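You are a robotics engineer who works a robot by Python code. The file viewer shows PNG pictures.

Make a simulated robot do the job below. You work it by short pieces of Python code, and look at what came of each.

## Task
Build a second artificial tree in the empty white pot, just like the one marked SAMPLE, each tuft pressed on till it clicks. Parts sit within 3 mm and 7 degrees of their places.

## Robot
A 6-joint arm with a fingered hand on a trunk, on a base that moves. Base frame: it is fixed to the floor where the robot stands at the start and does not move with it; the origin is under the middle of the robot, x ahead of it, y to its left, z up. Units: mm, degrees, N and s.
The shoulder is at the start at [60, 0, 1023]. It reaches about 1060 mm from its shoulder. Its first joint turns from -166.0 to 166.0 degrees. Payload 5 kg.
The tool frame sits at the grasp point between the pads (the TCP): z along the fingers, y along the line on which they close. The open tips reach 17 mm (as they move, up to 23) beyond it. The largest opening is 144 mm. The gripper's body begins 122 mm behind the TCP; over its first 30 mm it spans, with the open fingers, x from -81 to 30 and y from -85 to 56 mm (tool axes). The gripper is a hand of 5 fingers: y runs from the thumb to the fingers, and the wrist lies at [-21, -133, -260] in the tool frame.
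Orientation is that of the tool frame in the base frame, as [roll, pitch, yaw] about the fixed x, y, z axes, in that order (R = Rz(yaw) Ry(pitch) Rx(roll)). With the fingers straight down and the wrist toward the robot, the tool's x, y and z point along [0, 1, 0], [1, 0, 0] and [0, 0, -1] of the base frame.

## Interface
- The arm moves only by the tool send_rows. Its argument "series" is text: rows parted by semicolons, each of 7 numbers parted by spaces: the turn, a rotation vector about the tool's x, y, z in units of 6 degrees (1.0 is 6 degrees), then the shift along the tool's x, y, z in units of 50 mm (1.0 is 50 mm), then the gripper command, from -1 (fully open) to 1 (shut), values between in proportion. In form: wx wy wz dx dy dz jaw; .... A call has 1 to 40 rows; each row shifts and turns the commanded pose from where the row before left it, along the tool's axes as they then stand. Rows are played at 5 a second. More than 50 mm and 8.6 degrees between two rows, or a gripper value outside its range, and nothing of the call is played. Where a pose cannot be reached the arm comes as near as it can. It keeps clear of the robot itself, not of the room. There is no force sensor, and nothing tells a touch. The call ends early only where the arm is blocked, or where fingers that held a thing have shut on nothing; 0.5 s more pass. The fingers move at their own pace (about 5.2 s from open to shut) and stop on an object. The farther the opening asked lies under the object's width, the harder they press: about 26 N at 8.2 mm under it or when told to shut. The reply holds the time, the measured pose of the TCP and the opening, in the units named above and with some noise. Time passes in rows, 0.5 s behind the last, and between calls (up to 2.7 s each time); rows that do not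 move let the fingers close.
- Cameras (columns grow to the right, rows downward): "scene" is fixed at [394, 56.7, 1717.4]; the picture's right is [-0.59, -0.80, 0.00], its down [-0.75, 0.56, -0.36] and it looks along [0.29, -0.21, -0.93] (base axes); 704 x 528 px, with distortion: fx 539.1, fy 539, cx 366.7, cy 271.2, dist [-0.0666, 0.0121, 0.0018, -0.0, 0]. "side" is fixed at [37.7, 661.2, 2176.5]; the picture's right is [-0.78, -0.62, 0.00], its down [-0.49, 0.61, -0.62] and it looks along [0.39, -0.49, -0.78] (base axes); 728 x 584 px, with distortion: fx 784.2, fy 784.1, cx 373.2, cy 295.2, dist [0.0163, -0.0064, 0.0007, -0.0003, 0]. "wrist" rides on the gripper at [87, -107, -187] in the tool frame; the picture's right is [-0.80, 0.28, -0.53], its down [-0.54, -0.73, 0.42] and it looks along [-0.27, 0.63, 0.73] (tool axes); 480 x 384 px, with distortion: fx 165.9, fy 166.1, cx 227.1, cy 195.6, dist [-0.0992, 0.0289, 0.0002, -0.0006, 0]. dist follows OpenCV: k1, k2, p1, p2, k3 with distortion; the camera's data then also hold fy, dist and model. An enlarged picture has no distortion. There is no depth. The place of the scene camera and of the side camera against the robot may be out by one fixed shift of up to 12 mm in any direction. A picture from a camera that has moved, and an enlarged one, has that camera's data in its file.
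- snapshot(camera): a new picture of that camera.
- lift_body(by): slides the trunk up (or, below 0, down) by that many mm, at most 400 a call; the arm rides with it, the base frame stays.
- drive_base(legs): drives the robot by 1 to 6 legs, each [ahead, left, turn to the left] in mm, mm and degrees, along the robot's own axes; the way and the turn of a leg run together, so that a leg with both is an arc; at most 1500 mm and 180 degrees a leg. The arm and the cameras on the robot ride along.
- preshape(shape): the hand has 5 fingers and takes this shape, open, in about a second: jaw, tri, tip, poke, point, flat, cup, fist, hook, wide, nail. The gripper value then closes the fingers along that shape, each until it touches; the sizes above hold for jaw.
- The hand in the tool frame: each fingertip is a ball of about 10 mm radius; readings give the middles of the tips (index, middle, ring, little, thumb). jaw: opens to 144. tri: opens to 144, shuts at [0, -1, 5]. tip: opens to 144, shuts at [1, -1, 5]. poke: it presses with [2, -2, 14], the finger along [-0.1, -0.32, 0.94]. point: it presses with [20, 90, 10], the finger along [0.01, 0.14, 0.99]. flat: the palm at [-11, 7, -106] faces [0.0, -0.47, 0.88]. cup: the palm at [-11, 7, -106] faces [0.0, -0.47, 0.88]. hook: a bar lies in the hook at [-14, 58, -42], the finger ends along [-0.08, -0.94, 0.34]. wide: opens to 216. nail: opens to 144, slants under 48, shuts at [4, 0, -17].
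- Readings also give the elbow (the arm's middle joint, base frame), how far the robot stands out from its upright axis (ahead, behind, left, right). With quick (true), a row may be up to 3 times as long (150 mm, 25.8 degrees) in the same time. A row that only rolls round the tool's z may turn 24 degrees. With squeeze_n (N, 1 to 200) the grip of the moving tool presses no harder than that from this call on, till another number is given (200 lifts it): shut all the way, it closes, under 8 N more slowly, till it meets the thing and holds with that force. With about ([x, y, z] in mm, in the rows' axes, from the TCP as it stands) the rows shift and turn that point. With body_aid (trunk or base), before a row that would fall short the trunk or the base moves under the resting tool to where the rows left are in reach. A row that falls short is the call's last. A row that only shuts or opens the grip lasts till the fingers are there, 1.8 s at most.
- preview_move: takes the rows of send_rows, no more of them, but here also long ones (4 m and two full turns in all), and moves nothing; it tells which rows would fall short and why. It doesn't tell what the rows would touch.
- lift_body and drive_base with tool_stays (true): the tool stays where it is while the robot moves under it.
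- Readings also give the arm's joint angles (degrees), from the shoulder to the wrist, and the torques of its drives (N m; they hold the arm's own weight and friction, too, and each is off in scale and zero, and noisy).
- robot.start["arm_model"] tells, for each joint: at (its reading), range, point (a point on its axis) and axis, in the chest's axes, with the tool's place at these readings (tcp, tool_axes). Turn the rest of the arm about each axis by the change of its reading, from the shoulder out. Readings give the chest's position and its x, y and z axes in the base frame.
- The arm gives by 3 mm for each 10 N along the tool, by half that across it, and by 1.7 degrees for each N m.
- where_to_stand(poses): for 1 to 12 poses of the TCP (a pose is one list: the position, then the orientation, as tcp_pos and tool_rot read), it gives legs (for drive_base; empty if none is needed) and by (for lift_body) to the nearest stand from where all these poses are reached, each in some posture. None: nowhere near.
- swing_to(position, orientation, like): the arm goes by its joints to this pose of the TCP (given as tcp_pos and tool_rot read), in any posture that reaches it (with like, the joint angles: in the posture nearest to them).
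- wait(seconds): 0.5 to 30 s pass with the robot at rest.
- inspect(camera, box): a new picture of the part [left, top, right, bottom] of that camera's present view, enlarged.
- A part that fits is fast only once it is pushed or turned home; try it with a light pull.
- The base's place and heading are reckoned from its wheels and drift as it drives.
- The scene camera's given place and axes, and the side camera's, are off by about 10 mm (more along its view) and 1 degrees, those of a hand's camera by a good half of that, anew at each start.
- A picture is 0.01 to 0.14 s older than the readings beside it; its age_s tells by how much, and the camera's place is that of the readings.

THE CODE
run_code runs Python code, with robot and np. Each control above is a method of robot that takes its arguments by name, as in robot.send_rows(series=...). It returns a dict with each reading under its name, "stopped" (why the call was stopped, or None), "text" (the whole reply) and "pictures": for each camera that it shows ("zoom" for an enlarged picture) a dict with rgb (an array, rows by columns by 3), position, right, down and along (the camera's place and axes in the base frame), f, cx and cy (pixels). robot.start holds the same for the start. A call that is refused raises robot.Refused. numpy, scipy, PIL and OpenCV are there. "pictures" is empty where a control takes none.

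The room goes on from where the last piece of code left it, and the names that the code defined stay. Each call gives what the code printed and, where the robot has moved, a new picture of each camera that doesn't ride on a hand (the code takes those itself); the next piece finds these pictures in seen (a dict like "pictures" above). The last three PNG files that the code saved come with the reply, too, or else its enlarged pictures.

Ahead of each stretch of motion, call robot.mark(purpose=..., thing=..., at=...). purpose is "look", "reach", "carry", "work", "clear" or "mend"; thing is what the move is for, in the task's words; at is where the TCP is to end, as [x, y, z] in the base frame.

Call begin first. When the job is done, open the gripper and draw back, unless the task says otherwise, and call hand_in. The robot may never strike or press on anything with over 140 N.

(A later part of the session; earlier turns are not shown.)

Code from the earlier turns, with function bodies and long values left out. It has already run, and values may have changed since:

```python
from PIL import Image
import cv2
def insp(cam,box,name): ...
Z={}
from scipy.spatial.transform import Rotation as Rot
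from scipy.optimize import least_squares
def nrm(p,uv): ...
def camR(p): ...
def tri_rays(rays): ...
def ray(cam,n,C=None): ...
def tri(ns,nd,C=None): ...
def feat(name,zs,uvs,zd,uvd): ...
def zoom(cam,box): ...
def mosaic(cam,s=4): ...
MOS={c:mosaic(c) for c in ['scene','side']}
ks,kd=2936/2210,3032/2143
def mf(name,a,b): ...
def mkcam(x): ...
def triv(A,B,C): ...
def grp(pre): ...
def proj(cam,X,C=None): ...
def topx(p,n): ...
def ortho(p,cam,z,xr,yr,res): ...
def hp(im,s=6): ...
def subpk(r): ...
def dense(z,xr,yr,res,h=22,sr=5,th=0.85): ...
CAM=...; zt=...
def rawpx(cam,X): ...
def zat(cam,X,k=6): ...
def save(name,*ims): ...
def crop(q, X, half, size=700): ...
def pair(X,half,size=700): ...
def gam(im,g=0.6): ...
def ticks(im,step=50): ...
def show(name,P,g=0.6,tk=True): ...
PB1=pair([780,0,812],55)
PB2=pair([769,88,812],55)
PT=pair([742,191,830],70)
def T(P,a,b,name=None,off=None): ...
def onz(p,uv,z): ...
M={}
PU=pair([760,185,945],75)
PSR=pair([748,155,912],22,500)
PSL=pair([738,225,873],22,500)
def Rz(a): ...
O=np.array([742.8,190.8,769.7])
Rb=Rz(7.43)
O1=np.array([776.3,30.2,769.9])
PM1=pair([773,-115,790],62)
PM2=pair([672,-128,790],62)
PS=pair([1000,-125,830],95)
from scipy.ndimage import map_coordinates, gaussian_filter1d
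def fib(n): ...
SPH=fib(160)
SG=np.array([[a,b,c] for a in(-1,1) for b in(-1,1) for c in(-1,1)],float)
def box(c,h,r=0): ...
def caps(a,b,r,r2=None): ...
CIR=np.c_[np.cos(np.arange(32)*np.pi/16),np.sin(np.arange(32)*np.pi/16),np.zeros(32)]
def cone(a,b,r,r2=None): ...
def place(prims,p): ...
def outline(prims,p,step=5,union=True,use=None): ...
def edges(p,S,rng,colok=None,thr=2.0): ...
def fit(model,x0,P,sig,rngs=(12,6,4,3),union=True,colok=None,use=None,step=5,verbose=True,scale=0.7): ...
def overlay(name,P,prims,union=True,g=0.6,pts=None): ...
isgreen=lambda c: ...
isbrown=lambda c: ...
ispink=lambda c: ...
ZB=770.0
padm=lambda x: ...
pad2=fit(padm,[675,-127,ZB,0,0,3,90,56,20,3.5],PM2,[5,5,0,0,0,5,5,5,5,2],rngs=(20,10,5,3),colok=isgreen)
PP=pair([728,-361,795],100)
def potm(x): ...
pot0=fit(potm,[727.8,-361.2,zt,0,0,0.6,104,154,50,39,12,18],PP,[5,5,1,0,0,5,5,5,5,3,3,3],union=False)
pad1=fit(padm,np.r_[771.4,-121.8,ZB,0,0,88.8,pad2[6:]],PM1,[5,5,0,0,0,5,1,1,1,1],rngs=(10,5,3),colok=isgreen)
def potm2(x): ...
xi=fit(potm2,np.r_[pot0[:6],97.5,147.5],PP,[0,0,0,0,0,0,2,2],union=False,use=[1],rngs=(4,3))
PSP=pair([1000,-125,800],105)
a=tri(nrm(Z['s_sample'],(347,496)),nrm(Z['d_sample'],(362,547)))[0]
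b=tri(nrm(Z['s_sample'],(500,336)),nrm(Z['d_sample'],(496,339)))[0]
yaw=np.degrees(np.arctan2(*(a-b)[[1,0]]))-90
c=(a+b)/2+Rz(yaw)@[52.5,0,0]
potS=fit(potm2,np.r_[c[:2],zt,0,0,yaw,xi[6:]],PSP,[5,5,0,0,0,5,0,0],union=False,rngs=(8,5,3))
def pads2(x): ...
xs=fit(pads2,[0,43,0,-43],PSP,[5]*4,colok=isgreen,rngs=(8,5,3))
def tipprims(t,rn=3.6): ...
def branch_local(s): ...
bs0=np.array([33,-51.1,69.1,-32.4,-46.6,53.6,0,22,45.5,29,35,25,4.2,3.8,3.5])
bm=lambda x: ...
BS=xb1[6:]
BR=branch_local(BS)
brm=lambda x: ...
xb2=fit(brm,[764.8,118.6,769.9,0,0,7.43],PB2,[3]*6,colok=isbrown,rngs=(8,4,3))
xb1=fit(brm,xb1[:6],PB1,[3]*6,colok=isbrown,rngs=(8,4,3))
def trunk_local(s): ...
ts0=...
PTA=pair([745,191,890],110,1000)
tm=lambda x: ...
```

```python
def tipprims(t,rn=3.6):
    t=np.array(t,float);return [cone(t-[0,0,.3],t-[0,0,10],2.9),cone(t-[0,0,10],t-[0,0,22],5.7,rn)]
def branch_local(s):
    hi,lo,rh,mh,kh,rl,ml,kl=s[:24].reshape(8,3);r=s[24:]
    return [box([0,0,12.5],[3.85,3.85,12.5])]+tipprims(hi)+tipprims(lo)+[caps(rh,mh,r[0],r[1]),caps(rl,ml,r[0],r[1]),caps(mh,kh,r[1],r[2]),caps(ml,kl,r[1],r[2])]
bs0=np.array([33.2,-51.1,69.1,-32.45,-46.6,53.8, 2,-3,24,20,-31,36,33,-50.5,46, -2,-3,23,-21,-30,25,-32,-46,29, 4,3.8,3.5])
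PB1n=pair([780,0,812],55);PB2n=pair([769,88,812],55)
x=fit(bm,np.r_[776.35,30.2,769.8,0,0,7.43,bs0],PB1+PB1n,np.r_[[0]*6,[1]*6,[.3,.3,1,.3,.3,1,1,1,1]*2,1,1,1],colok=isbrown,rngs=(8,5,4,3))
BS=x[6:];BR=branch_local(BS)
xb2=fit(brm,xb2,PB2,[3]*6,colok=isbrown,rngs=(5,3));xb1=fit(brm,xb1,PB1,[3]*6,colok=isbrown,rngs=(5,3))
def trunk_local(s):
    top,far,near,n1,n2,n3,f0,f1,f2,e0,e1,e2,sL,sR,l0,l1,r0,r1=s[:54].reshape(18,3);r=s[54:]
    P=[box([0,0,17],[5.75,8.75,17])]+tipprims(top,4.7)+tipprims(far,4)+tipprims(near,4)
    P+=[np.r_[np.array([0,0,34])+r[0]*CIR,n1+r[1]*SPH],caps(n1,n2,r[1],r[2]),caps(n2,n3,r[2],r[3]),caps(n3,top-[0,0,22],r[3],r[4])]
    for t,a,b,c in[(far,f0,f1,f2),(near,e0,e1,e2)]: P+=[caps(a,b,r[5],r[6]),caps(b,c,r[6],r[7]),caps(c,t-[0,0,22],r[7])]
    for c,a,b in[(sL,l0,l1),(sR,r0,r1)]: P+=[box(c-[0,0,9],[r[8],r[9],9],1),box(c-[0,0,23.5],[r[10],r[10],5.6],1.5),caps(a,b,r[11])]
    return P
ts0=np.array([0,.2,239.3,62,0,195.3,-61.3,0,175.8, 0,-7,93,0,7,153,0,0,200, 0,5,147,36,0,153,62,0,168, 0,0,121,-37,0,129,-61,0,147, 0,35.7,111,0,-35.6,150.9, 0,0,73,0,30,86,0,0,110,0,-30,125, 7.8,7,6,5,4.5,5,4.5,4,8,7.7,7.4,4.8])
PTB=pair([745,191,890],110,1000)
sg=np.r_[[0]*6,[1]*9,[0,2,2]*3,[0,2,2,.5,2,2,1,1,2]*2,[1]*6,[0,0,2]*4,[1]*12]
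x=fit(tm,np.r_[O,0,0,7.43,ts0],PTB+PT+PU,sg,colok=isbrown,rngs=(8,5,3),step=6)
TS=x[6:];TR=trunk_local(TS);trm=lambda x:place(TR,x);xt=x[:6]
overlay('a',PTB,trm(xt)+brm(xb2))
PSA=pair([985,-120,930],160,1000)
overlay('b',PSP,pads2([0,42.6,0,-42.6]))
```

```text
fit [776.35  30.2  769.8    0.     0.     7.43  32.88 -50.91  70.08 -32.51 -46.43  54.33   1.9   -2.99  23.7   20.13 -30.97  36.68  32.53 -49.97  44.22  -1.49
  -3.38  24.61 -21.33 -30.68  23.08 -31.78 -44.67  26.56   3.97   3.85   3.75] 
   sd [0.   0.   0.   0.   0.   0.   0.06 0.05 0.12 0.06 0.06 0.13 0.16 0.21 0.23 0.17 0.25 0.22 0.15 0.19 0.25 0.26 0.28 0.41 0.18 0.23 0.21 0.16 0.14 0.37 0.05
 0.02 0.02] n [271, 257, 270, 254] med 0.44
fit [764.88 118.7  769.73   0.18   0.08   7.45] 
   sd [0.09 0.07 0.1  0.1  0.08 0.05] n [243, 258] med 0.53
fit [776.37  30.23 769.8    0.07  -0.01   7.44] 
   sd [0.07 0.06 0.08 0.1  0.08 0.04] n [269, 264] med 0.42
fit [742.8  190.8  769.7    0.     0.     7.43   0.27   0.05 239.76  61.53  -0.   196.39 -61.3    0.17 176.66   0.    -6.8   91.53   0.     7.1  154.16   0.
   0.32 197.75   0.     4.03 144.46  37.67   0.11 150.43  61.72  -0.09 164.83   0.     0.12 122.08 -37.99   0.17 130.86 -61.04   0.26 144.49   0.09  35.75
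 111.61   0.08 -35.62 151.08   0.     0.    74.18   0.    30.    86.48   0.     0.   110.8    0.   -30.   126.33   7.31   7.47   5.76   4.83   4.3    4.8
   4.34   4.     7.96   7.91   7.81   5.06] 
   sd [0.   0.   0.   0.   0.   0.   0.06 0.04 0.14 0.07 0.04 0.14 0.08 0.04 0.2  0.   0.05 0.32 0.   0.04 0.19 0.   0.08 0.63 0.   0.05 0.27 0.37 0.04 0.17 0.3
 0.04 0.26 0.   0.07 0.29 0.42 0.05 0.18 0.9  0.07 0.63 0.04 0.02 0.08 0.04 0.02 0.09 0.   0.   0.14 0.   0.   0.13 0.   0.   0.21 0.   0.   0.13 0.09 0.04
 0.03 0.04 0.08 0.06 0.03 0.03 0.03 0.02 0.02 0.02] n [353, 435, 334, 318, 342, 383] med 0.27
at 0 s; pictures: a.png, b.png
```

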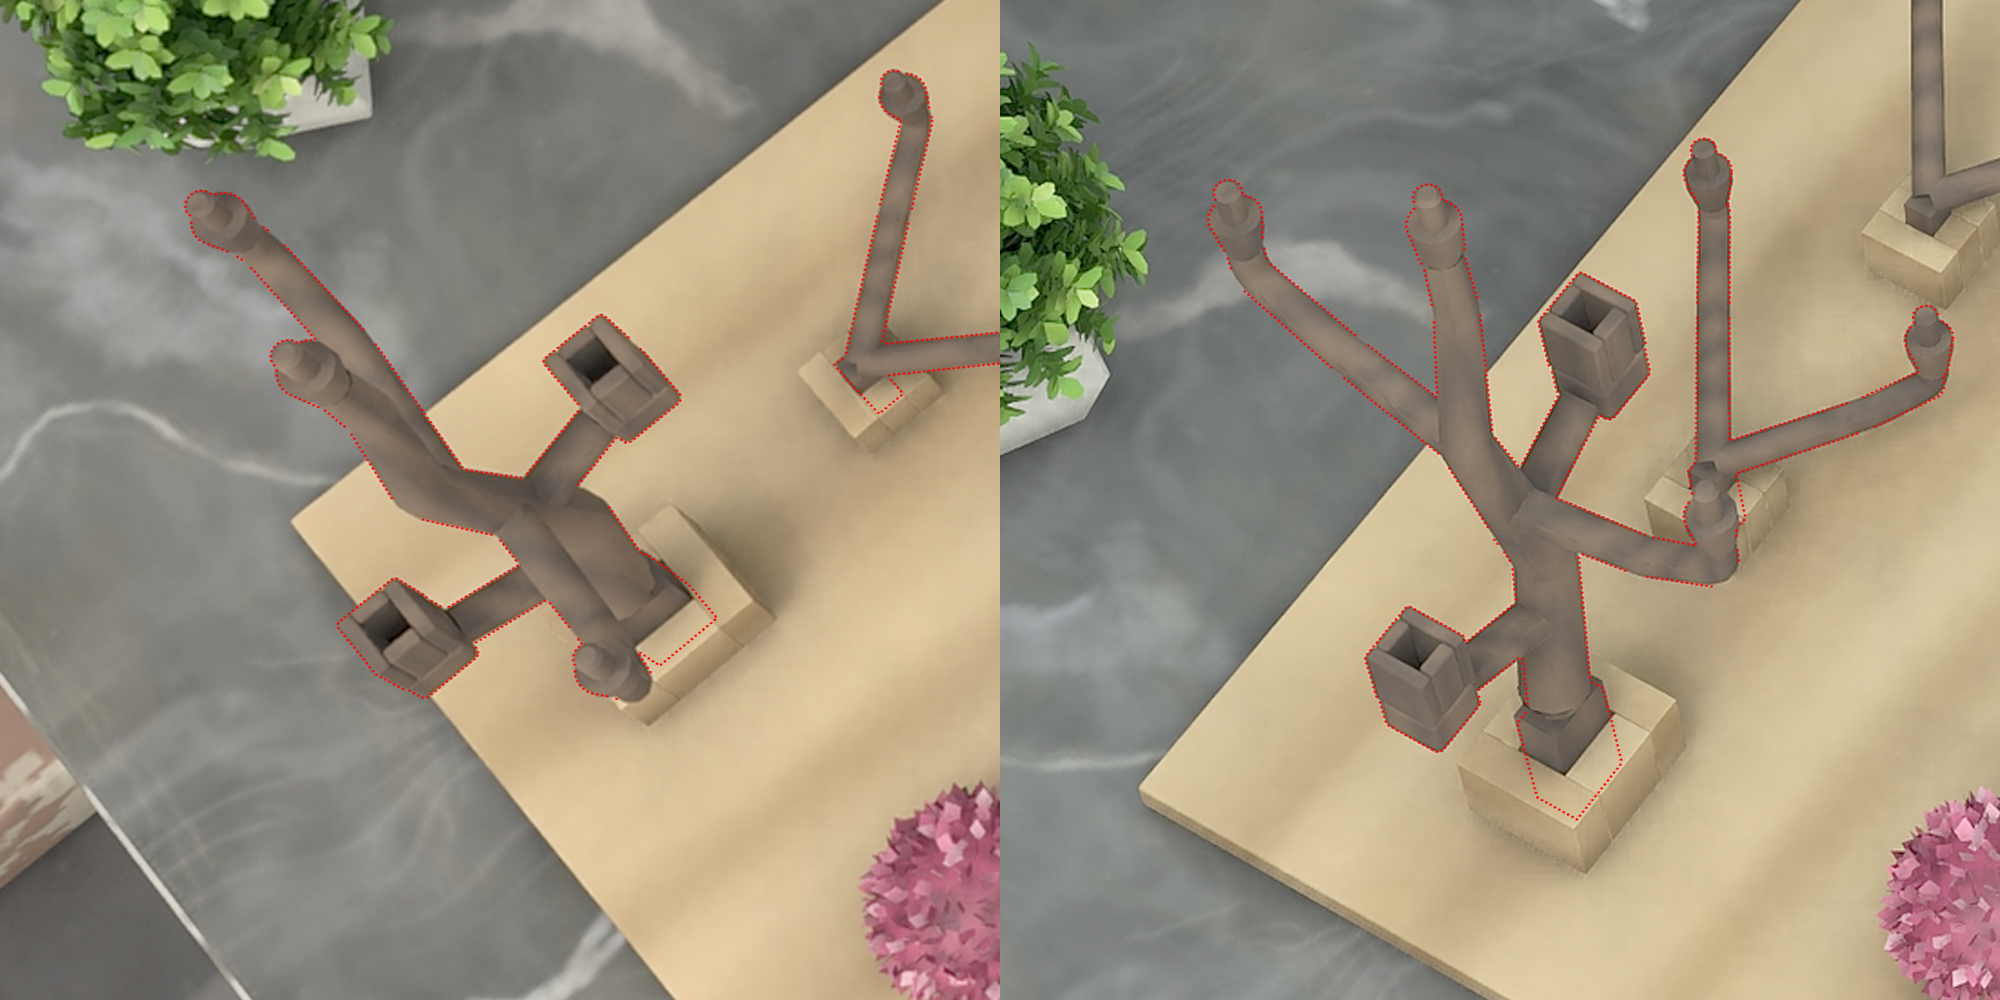

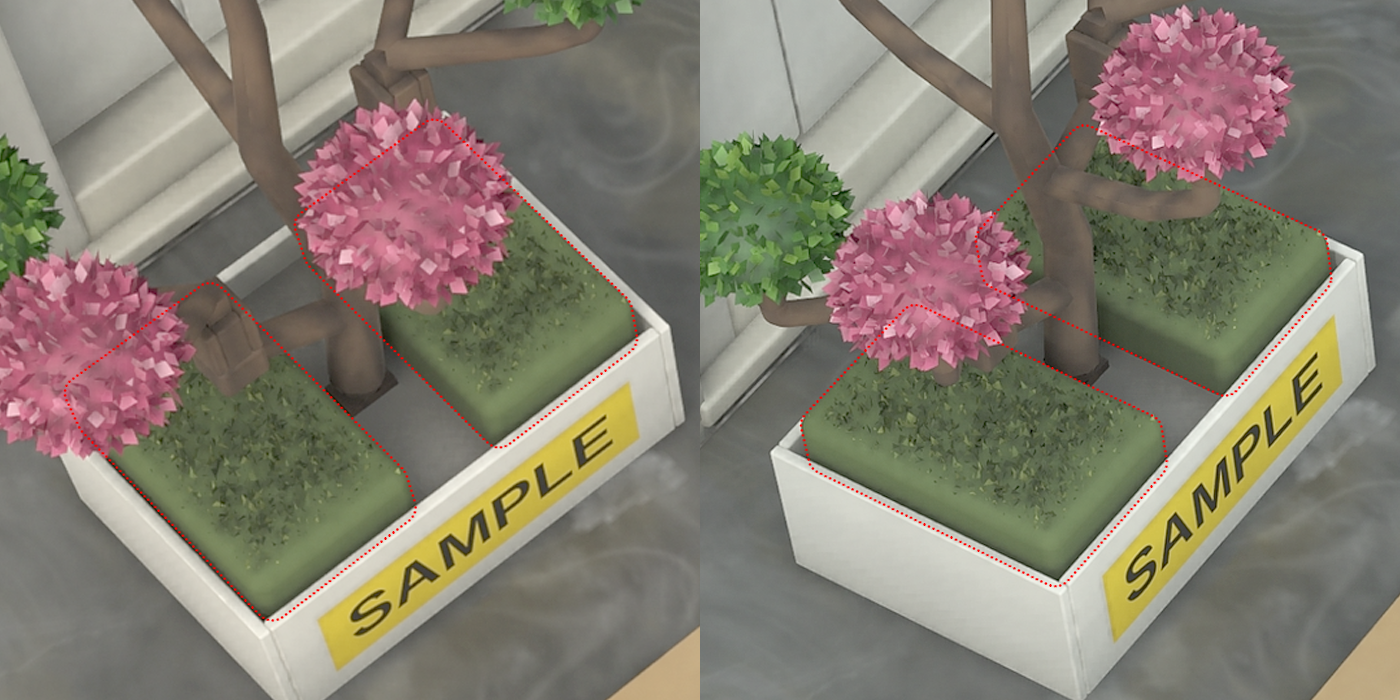

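```python
PSB=pair([985,-120,920],130,1000)
xS=fit(trm,[potS[0],potS[1],zt+39.5-33,0,0,7.4],PSB,[2,2,5,.01,.01,1],colok=isbrown,rngs=(10,6,3))
RS=Rz(xS[5]);sL=TS[36:39];sR=TS[39:42]
xSR=fit(brm,np.r_[xS[:3]+RS@(sR-[0,0,18]),0,0,7.4],PSB,[.5,.5,5,.01,.01,2],colok=isbrown,rngs=(10,6,3))
xSL=np.r_[xSR[:3]+RS@(sL-sR),0,0,187.4]
print('trunk foot below pot floor',zt+39.5-xS[2],'branch foot in trunk frame',(xSR[:3]-xS[:3])@RS)
def tfm(x,v): return Rot.from_euler('xyz',x[3:6],degrees=True).apply(v)+x[:3]
tipsS={'top':tfm(xS,TS[0:3]),'far':tfm(xS,TS[3:6]),'near':tfm(xS,TS[6:9]),'Rhi':tfm(xSR,BS[:3]),'Rlo':tfm(xSR,BS[3:6]),'Lhi':tfm(xSL,BS[:3]),'Llo':tfm(xSL,BS[3:6])}
COL={'top':'g','far':'g','near':'p','Rhi':'p','Rlo':'g','Lhi':'p','Llo':'g'}
SPH2=fib(1500)
tufm=lambda x:place([SPH2*[x[6],x[6],x[7]]],x[:6])
def colmask(p,col):
    c=cv2.GaussianBlur(p['rgb'],(0,0),1).astype(float)
    return ((c[...,1]>c[...,0]*1.05+1)&(c[...,1]>c[...,2]*1.35+1)) if col=='g' else ((c[...,0]>c[...,1]*1.2)&(c[...,2]>c[...,1]*1.0))
def maskfit(P,x0,col,sig=(5,5,5,0,0,0,3,3),verbose=False):
    x0=np.array(x0,float);x=x0.copy();sig=np.array(sig,float);fr=sig>0
    ms=[cv2.morphologyEx(colmask(p,col).astype(np.uint8),cv2.MORPH_CLOSE,np.ones((3,3))).astype(np.float32) for p in P]
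    for it in range(4):
        D=[]
        for p,m in zip(P,ms):
            S=outline(tufm(x),p,6);ppm=p['f']/((x[:3]-CAM[p['cam']][0])@CAM[p['cam']][1])[2];w=(7 if it<2 else 4.5)*ppm
            s=np.arange(-w,w+.01,1);pts=S[:,None,3:5]+s[None,:,None]*S[:,None,5:7]
            v=map_coordinates(m,[pts[...,1],pts[...,0]],order=1);ok=(v[:,:4].mean(1)>.7)&(v[:,-4:].mean(1)<.1)
            e=S[:,3:5]+(v.sum(1)-w-.5)[:,None]*S[:,5:7];D.append((p,S[ok],e[ok],ppm))
        def res(y):
            xx=x0.copy();xx[fr]+=y;V=tufm(xx)[0];r=[]
            for p,S,e,ppm in D:
                X=V[S[:,0].astype(int)]*(1-S[:,2:3])+V[S[:,1].astype(int)]*S[:,2:3]
                r.append(((topx(p,proj(p['cam'],X))-e)*S[:,5:7]).sum(1)/ppm)
            return np.concatenate(r+[y/sig[fr]])
        s=least_squares(res,(x-x0)[fr],loss='soft_l1',f_scale=1.5);x[fr]=x0[fr]+s.x
    if verbose: print(x,[len(d[1]) for d in D])
    return x
PST={};XST={}
for k,t in tipsS.items():
    PST[k]=pair(t+[0,0,8],36,480);XST[k]=x=maskfit(PST[k],np.r_[t+[0,0,8],0,0,0,25,21],COL[k]);print(k,t,x[:3]-t,x[6:])
TU={}
for k,a,b in [('p1',(139,300),(175,386)),('g2',(257,198),(263,266)),('p3',(369,100),(349,152)),('p4',(238,417),(314,461)),('g5',(355,310),(400,339)),('g6',(468,208),(484,221)),('g7',(577,110),(563,108))]:
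    X=tri(nrm(Z['s_tufts'],a),nrm(Z['d_tufts'],b))[0];P=pair(X,36,480);x=maskfit(P,np.r_[X,0,0,0,25,21],k[0]);TU[k]=dict(P=P,x=x);print(k,x,(x[:3]-O)@Rb)
overlay('a',PSB,trm(xS)+brm(xSR)+brm(xSL)+sum([tufm(x) for x in XST.values()],[]),False)
Image.fromarray(gam(np.vstack([np.hstack([TU[k]['P'][i]['rgb'] for k in['p1','p4','g5','g6']]) for i in(0,1)]))).save('b.png')
q=zoom('wrist',[70,90,180,178]);save('c',q)
```

```text
fit [ 985.03 -120.43  768.06    0.     -0.      7.38] 
   sd [0.07 0.05 0.09 0.01 0.01 0.04] n [246, 326] med 0.35
fit [ 988.95 -155.38  901.4    -0.      0.      8.12] 
   sd [0.14 0.09 0.18 0.01 0.01 0.08] n [156, 157] med 0.52
trunk foot below pot floor 34.20755023150082 branch foot in trunk frame [ -0.6  -35.17 133.34]
top [ 985.29 -120.34 1007.82] [-0.51  0.88 13.4 ] [26.97 18.18]
far [1046.05 -112.53  964.45] [ 0.09 -0.47 12.  ] [27.18 17.73]
near [ 924.22 -128.13  944.71] [-1.05  0.71 13.28] [26.96 18.64]
Rhi [1028.69 -201.14  971.48] [-1.76  1.52 15.57] [26.84 18.41]
Rlo [ 963.32 -205.94  955.73] [-1.12  1.38 13.56] [26.79 18.2 ]
Lhi [940.64 -38.36 932.01] [ 0.6  -1.21 13.24] [26.87 18.24]
Llo [1006.06  -34.37  916.26] [ 1.38 -0.96 12.85] [26.41 17.54]
p1 [634.7  161.89 790.58   0.     0.     0.    26.32  18.96] [-110.93  -14.69   20.88]
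g2 [642.94  97.17 790.98   0.     0.     0.    26.47  19.24] [-111.13  -79.93   21.28]
p3 [651.28  32.48 791.21   0.     0.     0.    26.29  18.98] [-111.23 -145.15   21.51]
p4 [567.92 153.26 790.47   0.     0.     0.    26.36  19.46] [-178.27  -14.61   20.77]
g5 [576.28  88.44 790.7    0.     0.     0.    26.56  19.46] [-178.36  -79.97   21.  ]
g6 [584.53  23.67 791.17   0.     0.     0.    26.57  19.29] [-178.55 -145.26   21.47]
g7 [592.85 -41.05 791.35   0.     0.     0.    26.5   19.4 ] [-178.67 -210.51   21.65]
at 0 s; pictures: a.png, b.png, c.png
```

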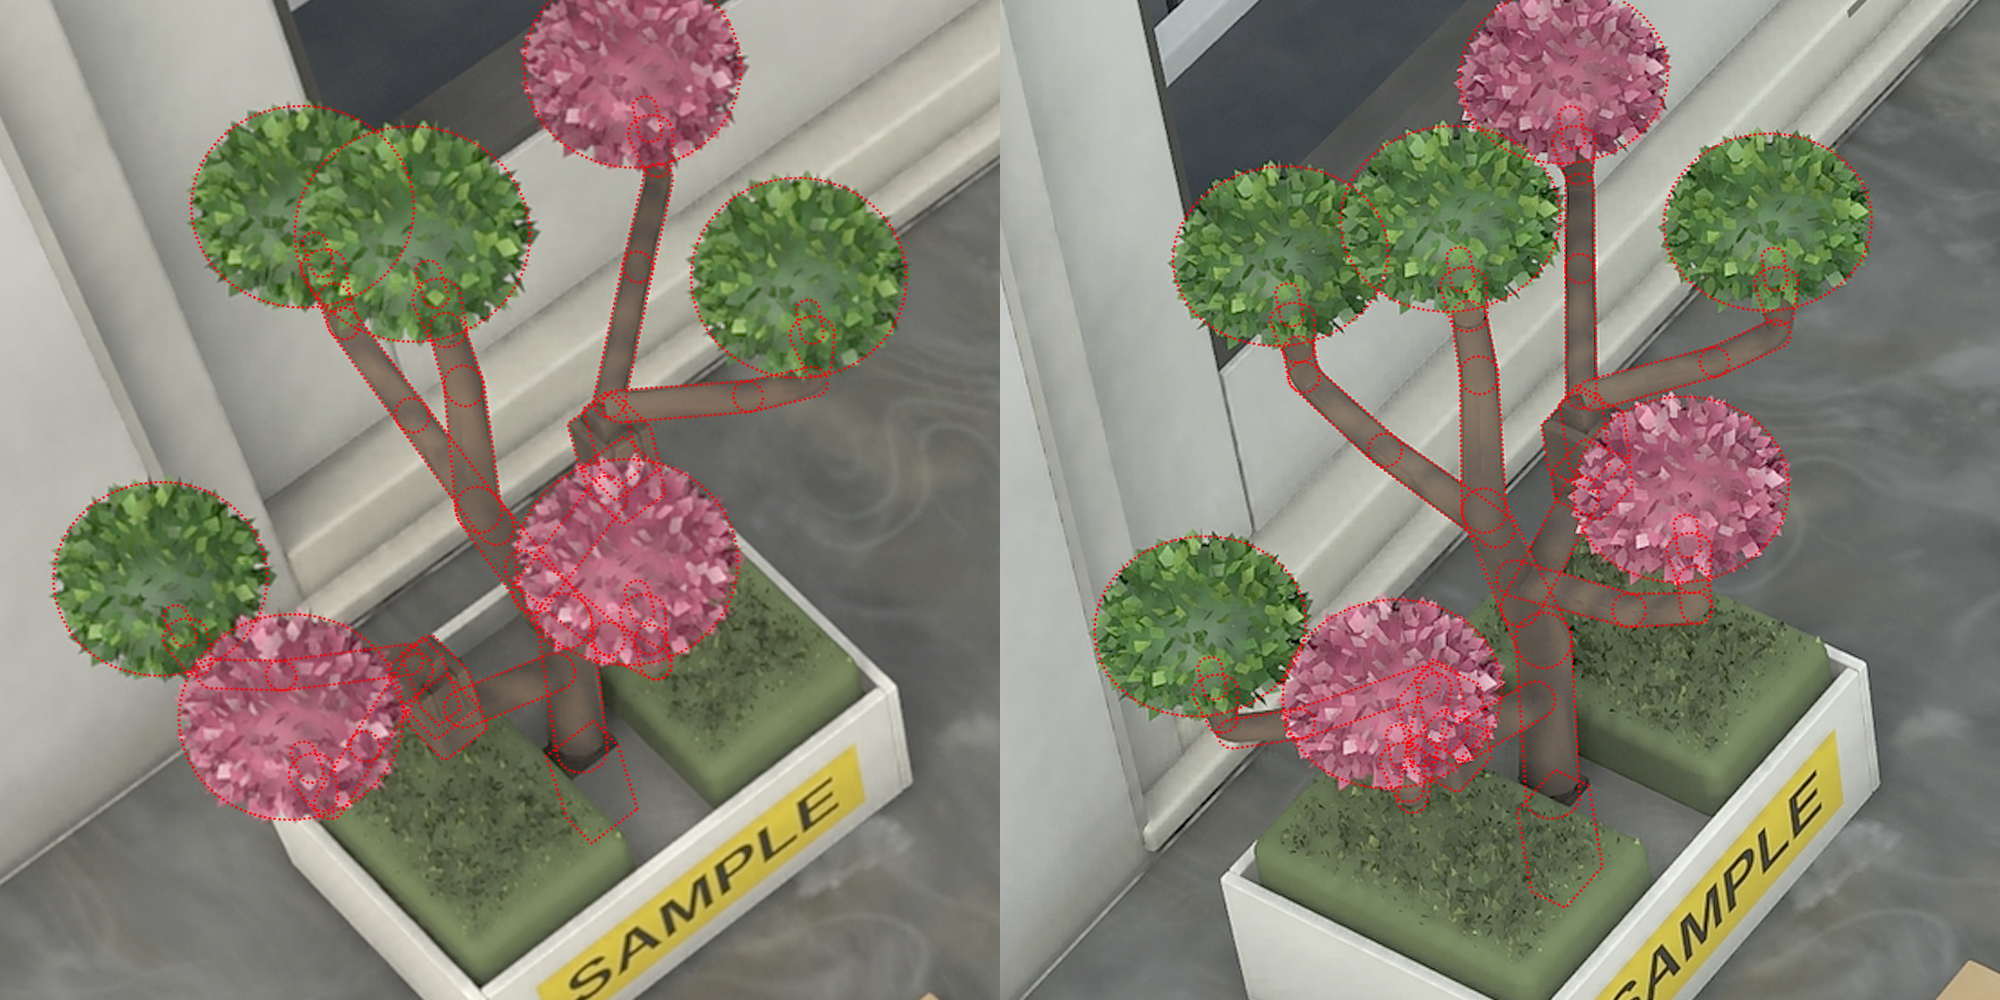

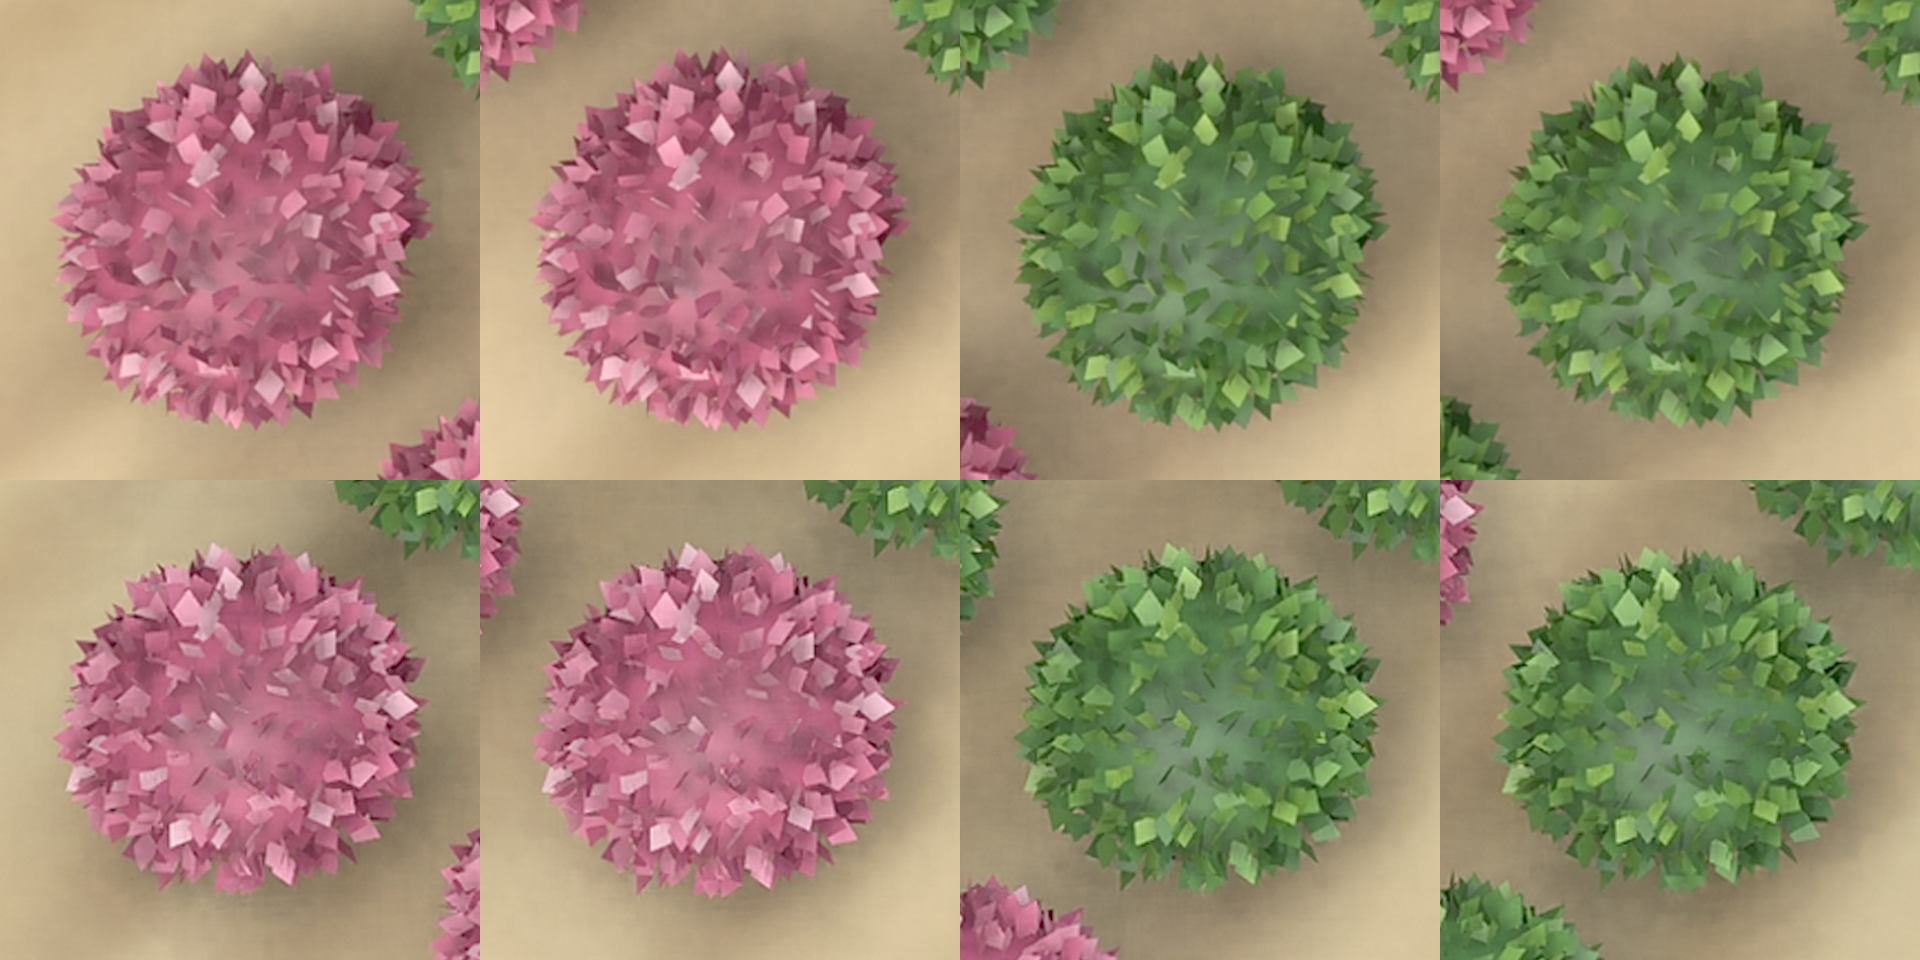

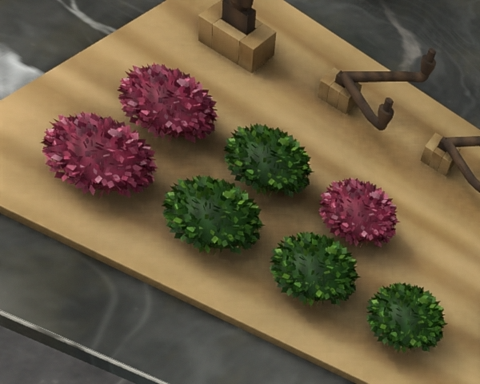

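```python
AM=robot.start['arm_model'];JI=[0,1,3,4,5,6]
AT=np.array(AM['at']);PTS=np.array(AM['point']);AX=np.array(AM['axis']);RG=np.array(AM['range'])
def rv(v): return Rot.from_rotvec(v).as_matrix()
def fk(q,chest,Rc=np.eye(3),full=False):
    R=Rc.copy();t=np.array(chest,float);J=[];Ax=[]
    for j in JI:
        a=AX[j]/np.linalg.norm(AX[j]);Rj=rv(a*np.radians(q[j]-AT[j]));J.append(R@PTS[j]+t);Ax.append(R@a)
        t=t+R@(PTS[j]-Rj@PTS[j]);R=R@Rj
    p=R@np.array(AM['tcp'])+t;Rt=R@np.array(AM['tool_axes']).T
    return (p,Rt,np.array(J),np.array(Ax)) if full else (p,Rt)
def ik(p,R,q0,chest,Rc=np.eye(3)):
    q=np.array(q0,float)
    for i in range(60):
        pp,RR,J,Ax=fk(q,chest,Rc,True);e=np.r_[p-pp,300*Rot.from_matrix(R@RR.T).as_rotvec()]
        if np.linalg.norm(e)<.05: break
        Jm=np.c_[np.cross(Ax,pp-J),300*Ax].T;d=np.linalg.solve(Jm.T@Jm+100*np.eye(6),Jm.T@e);d*=min(1,.25/abs(d).max())
        q[JI]+=np.degrees(d)
    return q,np.linalg.norm(e)
R0=np.array([[0,1,0],[1,0,0],[0,0,-1.]])
def ori(psi,tx=0,ty=0): return Rz(psi)@R0@rv([0,np.radians(ty),0])@rv([np.radians(tx),0,0])
def rpy(R): return Rot.from_matrix(R).as_euler('xyz',degrees=True)
def unrpy(a): return Rot.from_euler('xyz',a,degrees=True).as_matrix()
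for uv in[(1300,1222),(1033,1668)]: print('foot',onz(MOS['side'],np.array(uv)*kd,15))
print('platform',[onz(MOS['side'],np.array(uv)*kd,800) for uv in[(1600,1312),(1368,1645)]])
poses=[('pad1',[771,-121,792],ori(89)),('padpot',[728,-403,825],ori(0)),('pad2',[673,-130,792],ori(4)),('trunk',[743,191,985],ori(60)),('trunkpot',[728,-361,1030],ori(53)),
('b1',[795,8,808],ori(40,0,15)),('b1pot',[743,-420,945],ori(33,0,15)),('b2',[750,90,799],ori(100)),('b2',[750,90,799],ori(152)),('b2',[750,-90,999],ori(60)),('b2pot',[747,-298,895],ori(-35)),
('p4',[568,153,796],ori(50)),('g7',[593,-41,796],ori(50)),('Rhi',[761,-447,990],ori(80)),('far',[790,-361,990],ori(90))]
for base in [(0,0,0),(120,-250,0),(140,-200,0),(120,-330,15)]:
    Rc=Rz(base[2]);ch=np.array([base[0],base[1],1023.]);q=AT.copy();print(base)
    for n,p,R in poses:
        q2,e=ik(np.array(p,float),R,q,ch,Rc);print('  ',n,q2.round(0),round(e,1))
        if e<1:q=q2
```

```text
foot [ 584.87 -451.26   15.  ]
foot [511.36 112.15  15.  ]
platform [array([ 183.76, -116.06,  800.  ]), array([183.5 , 172.82, 800.  ])]
(0, 0, 0)
   pad1 [  19.   84.    0.    7.   -8.  124. -148.] 5.1
   padpot [ 38.  49.   0.  66.  23.  47. -73.] 0.0
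   pad2 [ 18.  27.   0. 109.  52.  19. -78.] 0.0
   trunk [ -6.  34.   0.  69.  16.  69. -87.] 0.0
   trunkpot [  39.   65.    0.   10.   -4.  123. -125.] 41.1
   b1 [ 12.  56.   0.  59.  25.  70. -87.] 0.0
   b1pot [  43.   71.    0.   13.    3.  112. -102.] 70.6
   b2 [   3.   63.    0.   45.    5.  100. -142.] 0.0
   b2 [  -3.   77.    0.   18.  -31.  141. -197.] 49.9
   b2 [  19.   42.    0.   54.    9.   94. -113.] 0.0
   b2pot [ 23.  33.   0.  82. -24.  33.  15.] 0.0
   p4 [  -5.   18.    0.  122.   59.   32. -111.] 0.0
   g7 [  19.   24.    0.  113.   42.   50. -124.] 0.0
   Rhi [  40.   75.    0.    1.  -14.  138. -156.] 136.6
   far [  34.   75.    0.    0.  -17.  142. -162.] 127.9
(120, -250, 0)
   pad1 [   0.   40.    0.   87.   24.   72. -134.] 0.0
   padpot [ 23.  16.   0. 120.  51.  19. -78.] 0.0
   pad2 [-14.  10.   0. 134.  80.  -7. -69.] 0.0
   trunk [ -31.   28.    0.   78.  218.  -51. -209.] 0.0
   trunkpot [  25.   15.    0.   89.  243.  -85. -245.] 0.0
   b1 [ -10.   36.    0.   94.  247.  -41. -237.] 0.0
   b1pot [  32.   28.    0.   86.  246.  -81. -234.] 0.0
   b2 [ -19.   46.    0.   76.  243.  -70. -265.] 0.0
   b2 [ -23.   71.    0.   29.  255. -129. -262.] 0.0
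   b2 [  -4.   14.    0.   95.  235.  -64. -237.] 0.0
   b2pot [  -1.    9.    0.  118.  144.  -35. -100.] 0.0
   p4 [-42.  17.   0. 124.  63.   6. -72.] 0.0
   g7 [ -15.    8.    0.  137.   74.   24. -115.] 0.0
   Rhi [  30.   40.    0.   59.   -4.  117. -150.] 0.0
   far [  21.   42.    0.   55.   -6.  120. -152.] 0.0
(140, -200, 0)
   pad1 [   5.   38.    0.   91.   22.   73. -139.] 0.0
   padpot [ 30.  17.   0. 119.  52.  24. -87.] 0.0
   pad2 [ -7.   7.   0. 139.  30.  -4. -26.] 0.0
   trunk [-28.  20.   0.  88.  15.  49. -61.] 0.0
   trunkpot [  31.   16.    0.   88.   12.   90. -120.] 0.0
   b1 [ -6.  32.   0. 100.  47.  43. -85.] 0.0
   b1pot [  37.   30.    0.   83.   17.   86. -105.] 0.0
   b2 [ -15.   41.    0.   85.   25.   70. -129.] 0.0
   b2 [ -20.   59.    0.   52.  -13.  117. -175.] 0.0
   b2 [  2.  11.   0. 100.  21.  67. -98.] 0.0
   b2pot [  5.   6.   0. 121. -50.  30.  57.] 0.0
   p4 [-38.  11.   0. 133. -88.  -8.  83.] 0.0
   g7 [ -8.   4.   0. 142. -94. -28.  74.] 0.0
   Rhi [  34.   42.    0.   55. -104. -122.  108.] 0.0
   far [  26.   42.    0.   55. -104. -124.  108.] 0.0
(120, -330, 15)
   pad1 [   9.   41.    0.   85.   26.   68. -128.] 0.0
   padpot [ 30.  14.   0. 123.  48.  13. -66.] 0.0
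   pad2 [ -8.  13.   0. 130.  99. -13. -77.] 0.0
   trunk [ -21.   34.    0.   68.  214.  -53. -200.] 0.0
   trunkpot [  34.   11.    0.   94.  241.  -79. -243.] 0.0
   b1 [  -2.   38.    0.   90.  243.  -37. -231.] 0.0
   b1pot [  42.   23.    0.   93.  245.  -75. -234.] 0.0
   b2 [  -9.   50.    0.   68.  242.  -70. -258.] 0.0
   b2 [ -12.   77.    0.   19.  256. -129. -257.] 18.8
   b2 [   4.   15.    0.   93.  232.  -60. -231.] 0.0
   b2pot [  5.  10.   0. 116. 144. -41. -90.] 0.0
   p4 [ -33.   23.    0.  115.  197.   -6. -196.] 0.0
   g7 [  -9.   11.    0.  133.  266.  -18. -278.] 0.0
   Rhi [  40.   34.    0.   68.  250. -109. -254.] 0.0
   far [  31.   38.    0.   62.  252. -112. -252.] 0.0
at 0 s; pictures: none, as the robot has not moved
```

```python
robot.mark(purpose='reach',thing='moss pad',at=[771,-121,792])
r=robot.preshape(shape='tri');print(r['text'])
s=robot.snapshot(camera='wrist');print(s.keys());print(s['text'])
PH=pair([395,-215,1070],130,800);show('a',PH,0.8)
q=zoom('wrist',[170,120,400,320]);save('b',q)
```

```text
time: 0.9
tcp_pos: [387.6, -213.6, 1006.2]
tool_rot: [179.9, 0.0, 89.8]
opening: 143.5
shape: tri
fingertips: [[12.0, 81.4, 5.1], [-12.4, 81.5, 6.3], [-36.2, -9.9, -75.9], [-51.8, -13.1, -80.1], [0.3, -82.8, 3.3]]
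joint angles: [50.4, -21.8, 0.0, 131.3, 20.6, 59.7, -85.0]
joint torques: [0.34, -9.21, -0.42, -15.72, 1.87, -0.12, -0.13]
elbow: [-2.6, 74.4, 1368.0]
trunk travel left (down, up): [-432.0, 158.0]
robot x, y, heading: [-2.3, 2.0, 0.1]
stands out: [495.0, 319.0, 319.0, 319.0]
chest position: [-0.6, 0.1, 1022.9]
chest axes: [[1.0, 0.0, 0.0], [0.0, 1.0, 0.0], [0.0, 0.0, 1.0]]
dict_keys(['stopped', 'text', 'taken', 'pictures'])
taken
at 1 s; pictures: scene, side, a.png, b.png
```

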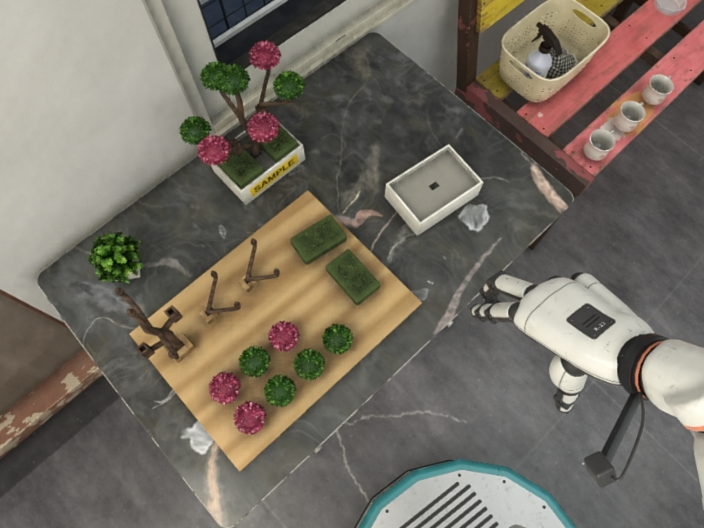

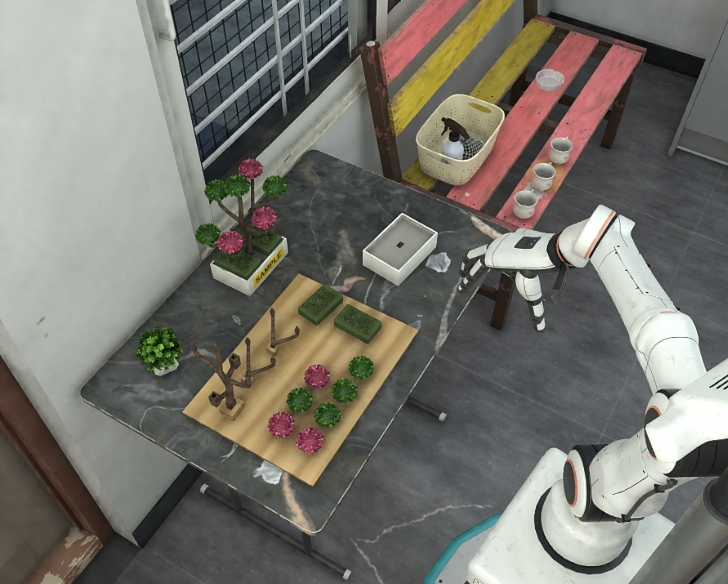

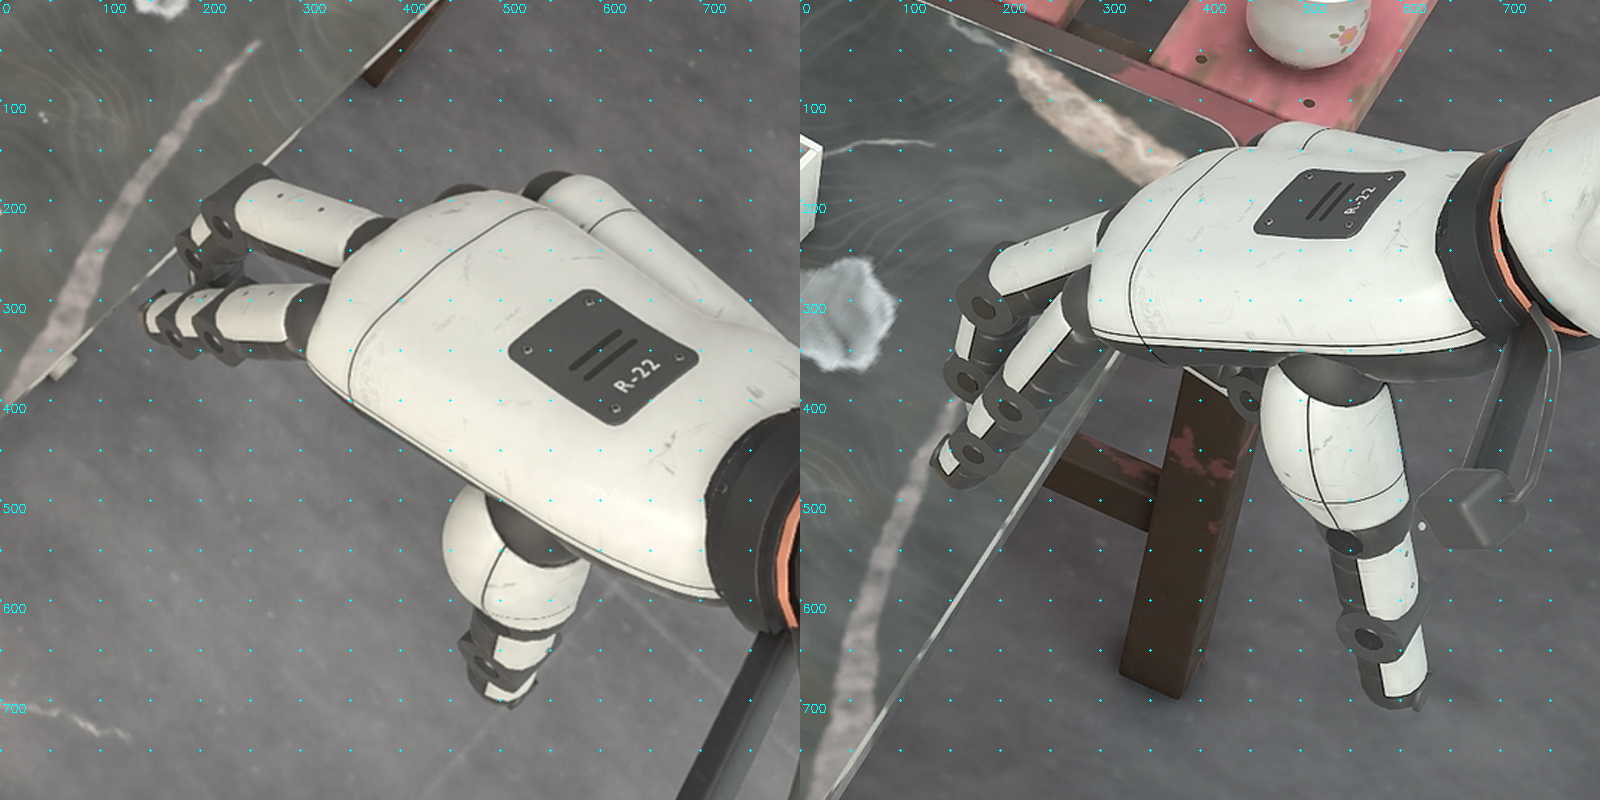

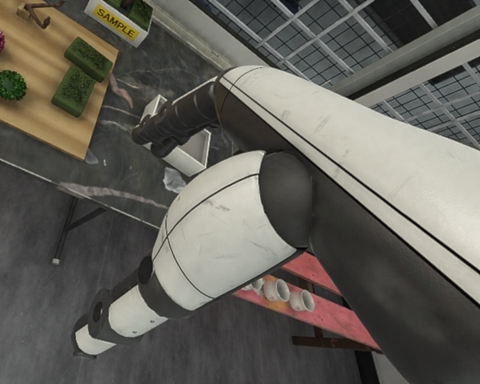

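```python
last=r
def pose(r): return np.array(r['tcp_pos'],float),unrpy(r['tool_rot'])
p0,Rt=pose(robot.start)
Z['s_hand0']['cam']='scene';Z['d_hand0']['cam']='side';PH0=[Z['s_hand0'],Z['d_hand0']]
scr=[]
for a,b in [((310.5,187.5),(325.5,226)),((215,261),(283.5,273.5)),((350.5,351.5),(367.5,277.5)),((449,273),(411.5,228)),((514.5,473),(466,283))]:
    X=T(PH0,a,b,'scr',0);scr.append((X-p0)@Rt)
print(np.array(scr))
for n,a,b in [('iDIP',(176,338),(970,455)),('iPIP',(215,338),(1011,409)),('mDIP',(192,263),(966,381)),('mPIP',(224,226),(984,308)),('tIP',(486,668),(1363,639)),('inail',(142,316),(945,474)),('tnail',(512,707),(1417,711)),('mscr1',(280,196),(1028,244)),('mscr2',(321,210),(1066,230)),('itip',(158,312),(952,466)),('ttip',(505,678),(1390,685))]:
    X=T(PH,a,b,n);print('    tool',(X-p0)@Rt)
show('a',pair([468,-195,1015],35,600));show('b',pair([305,-205,1020],35,600))
W0=[zoom('wrist',b) for b in([30,60,150,156],[140,90,260,210])];save('c',*[ticks(cv2.resize(gam(w['rgb'],.8),None,fx=2,fy=2,interpolation=cv2.INTER_CUBIC)) for w in W0])
```

```text
scr [ 385.14 -237.56 1164.55] -0.01
scr [ 385.11 -213.64 1164.81] 0.36
scr [ 359.84 -213.34 1180.98] -0.12
scr [ 359.77 -237.71 1180.75] 0.09
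scr [ 330.52 -210.35 1201.65] -0.11
[[ -24.07   -2.24 -158.55]
 [  -0.14   -2.31 -158.81]
 [   0.11  -27.55 -175.02]
 [ -24.26  -27.58 -174.8 ]
 [   3.05  -56.84 -195.75]]
iDIP [ 458.62 -186.1  1020.86] -1.39
    tool [ 27.52  70.9  -14.74]
iPIP [ 447.19 -185.51 1054.31] 0.41
    tool [ 28.09  59.53 -48.21]
mDIP [ 475.25 -206.27 1028.24] -0.19
    tool [  7.39  87.58 -22.09]
mPIP [ 474.94 -210.36 1062.58] -0.17
    tool [  3.3   87.33 -56.43]
tIP [ 312.12 -191.75 1033.79] -1.75
    tool [ 21.62 -75.57 -27.92]
inail [ 472.96 -192.77  992.81] 3.63
    tool [20.88 85.2  13.34]
tnail [ 292.31 -203.91  997.34] -0.62
    tool [  9.42 -95.43   8.5 ]
mscr1 [ 468.55 -221.16 1089.46] 0.55
    tool [ -7.52  81.01 -83.32]
mscr2 [ 455.74 -221.47 1105.03] -0.07
    tool [ -7.85  68.23 -98.92]
itip [ 471.7  -197.52  993.52] 0.93
    tool [16.13 83.95 12.63]
ttip [ 302.62 -205.67 1001.96] -3.87
    tool [  7.68 -85.1    3.89]
at 1 s; pictures: a.png, b.png, c.png
```

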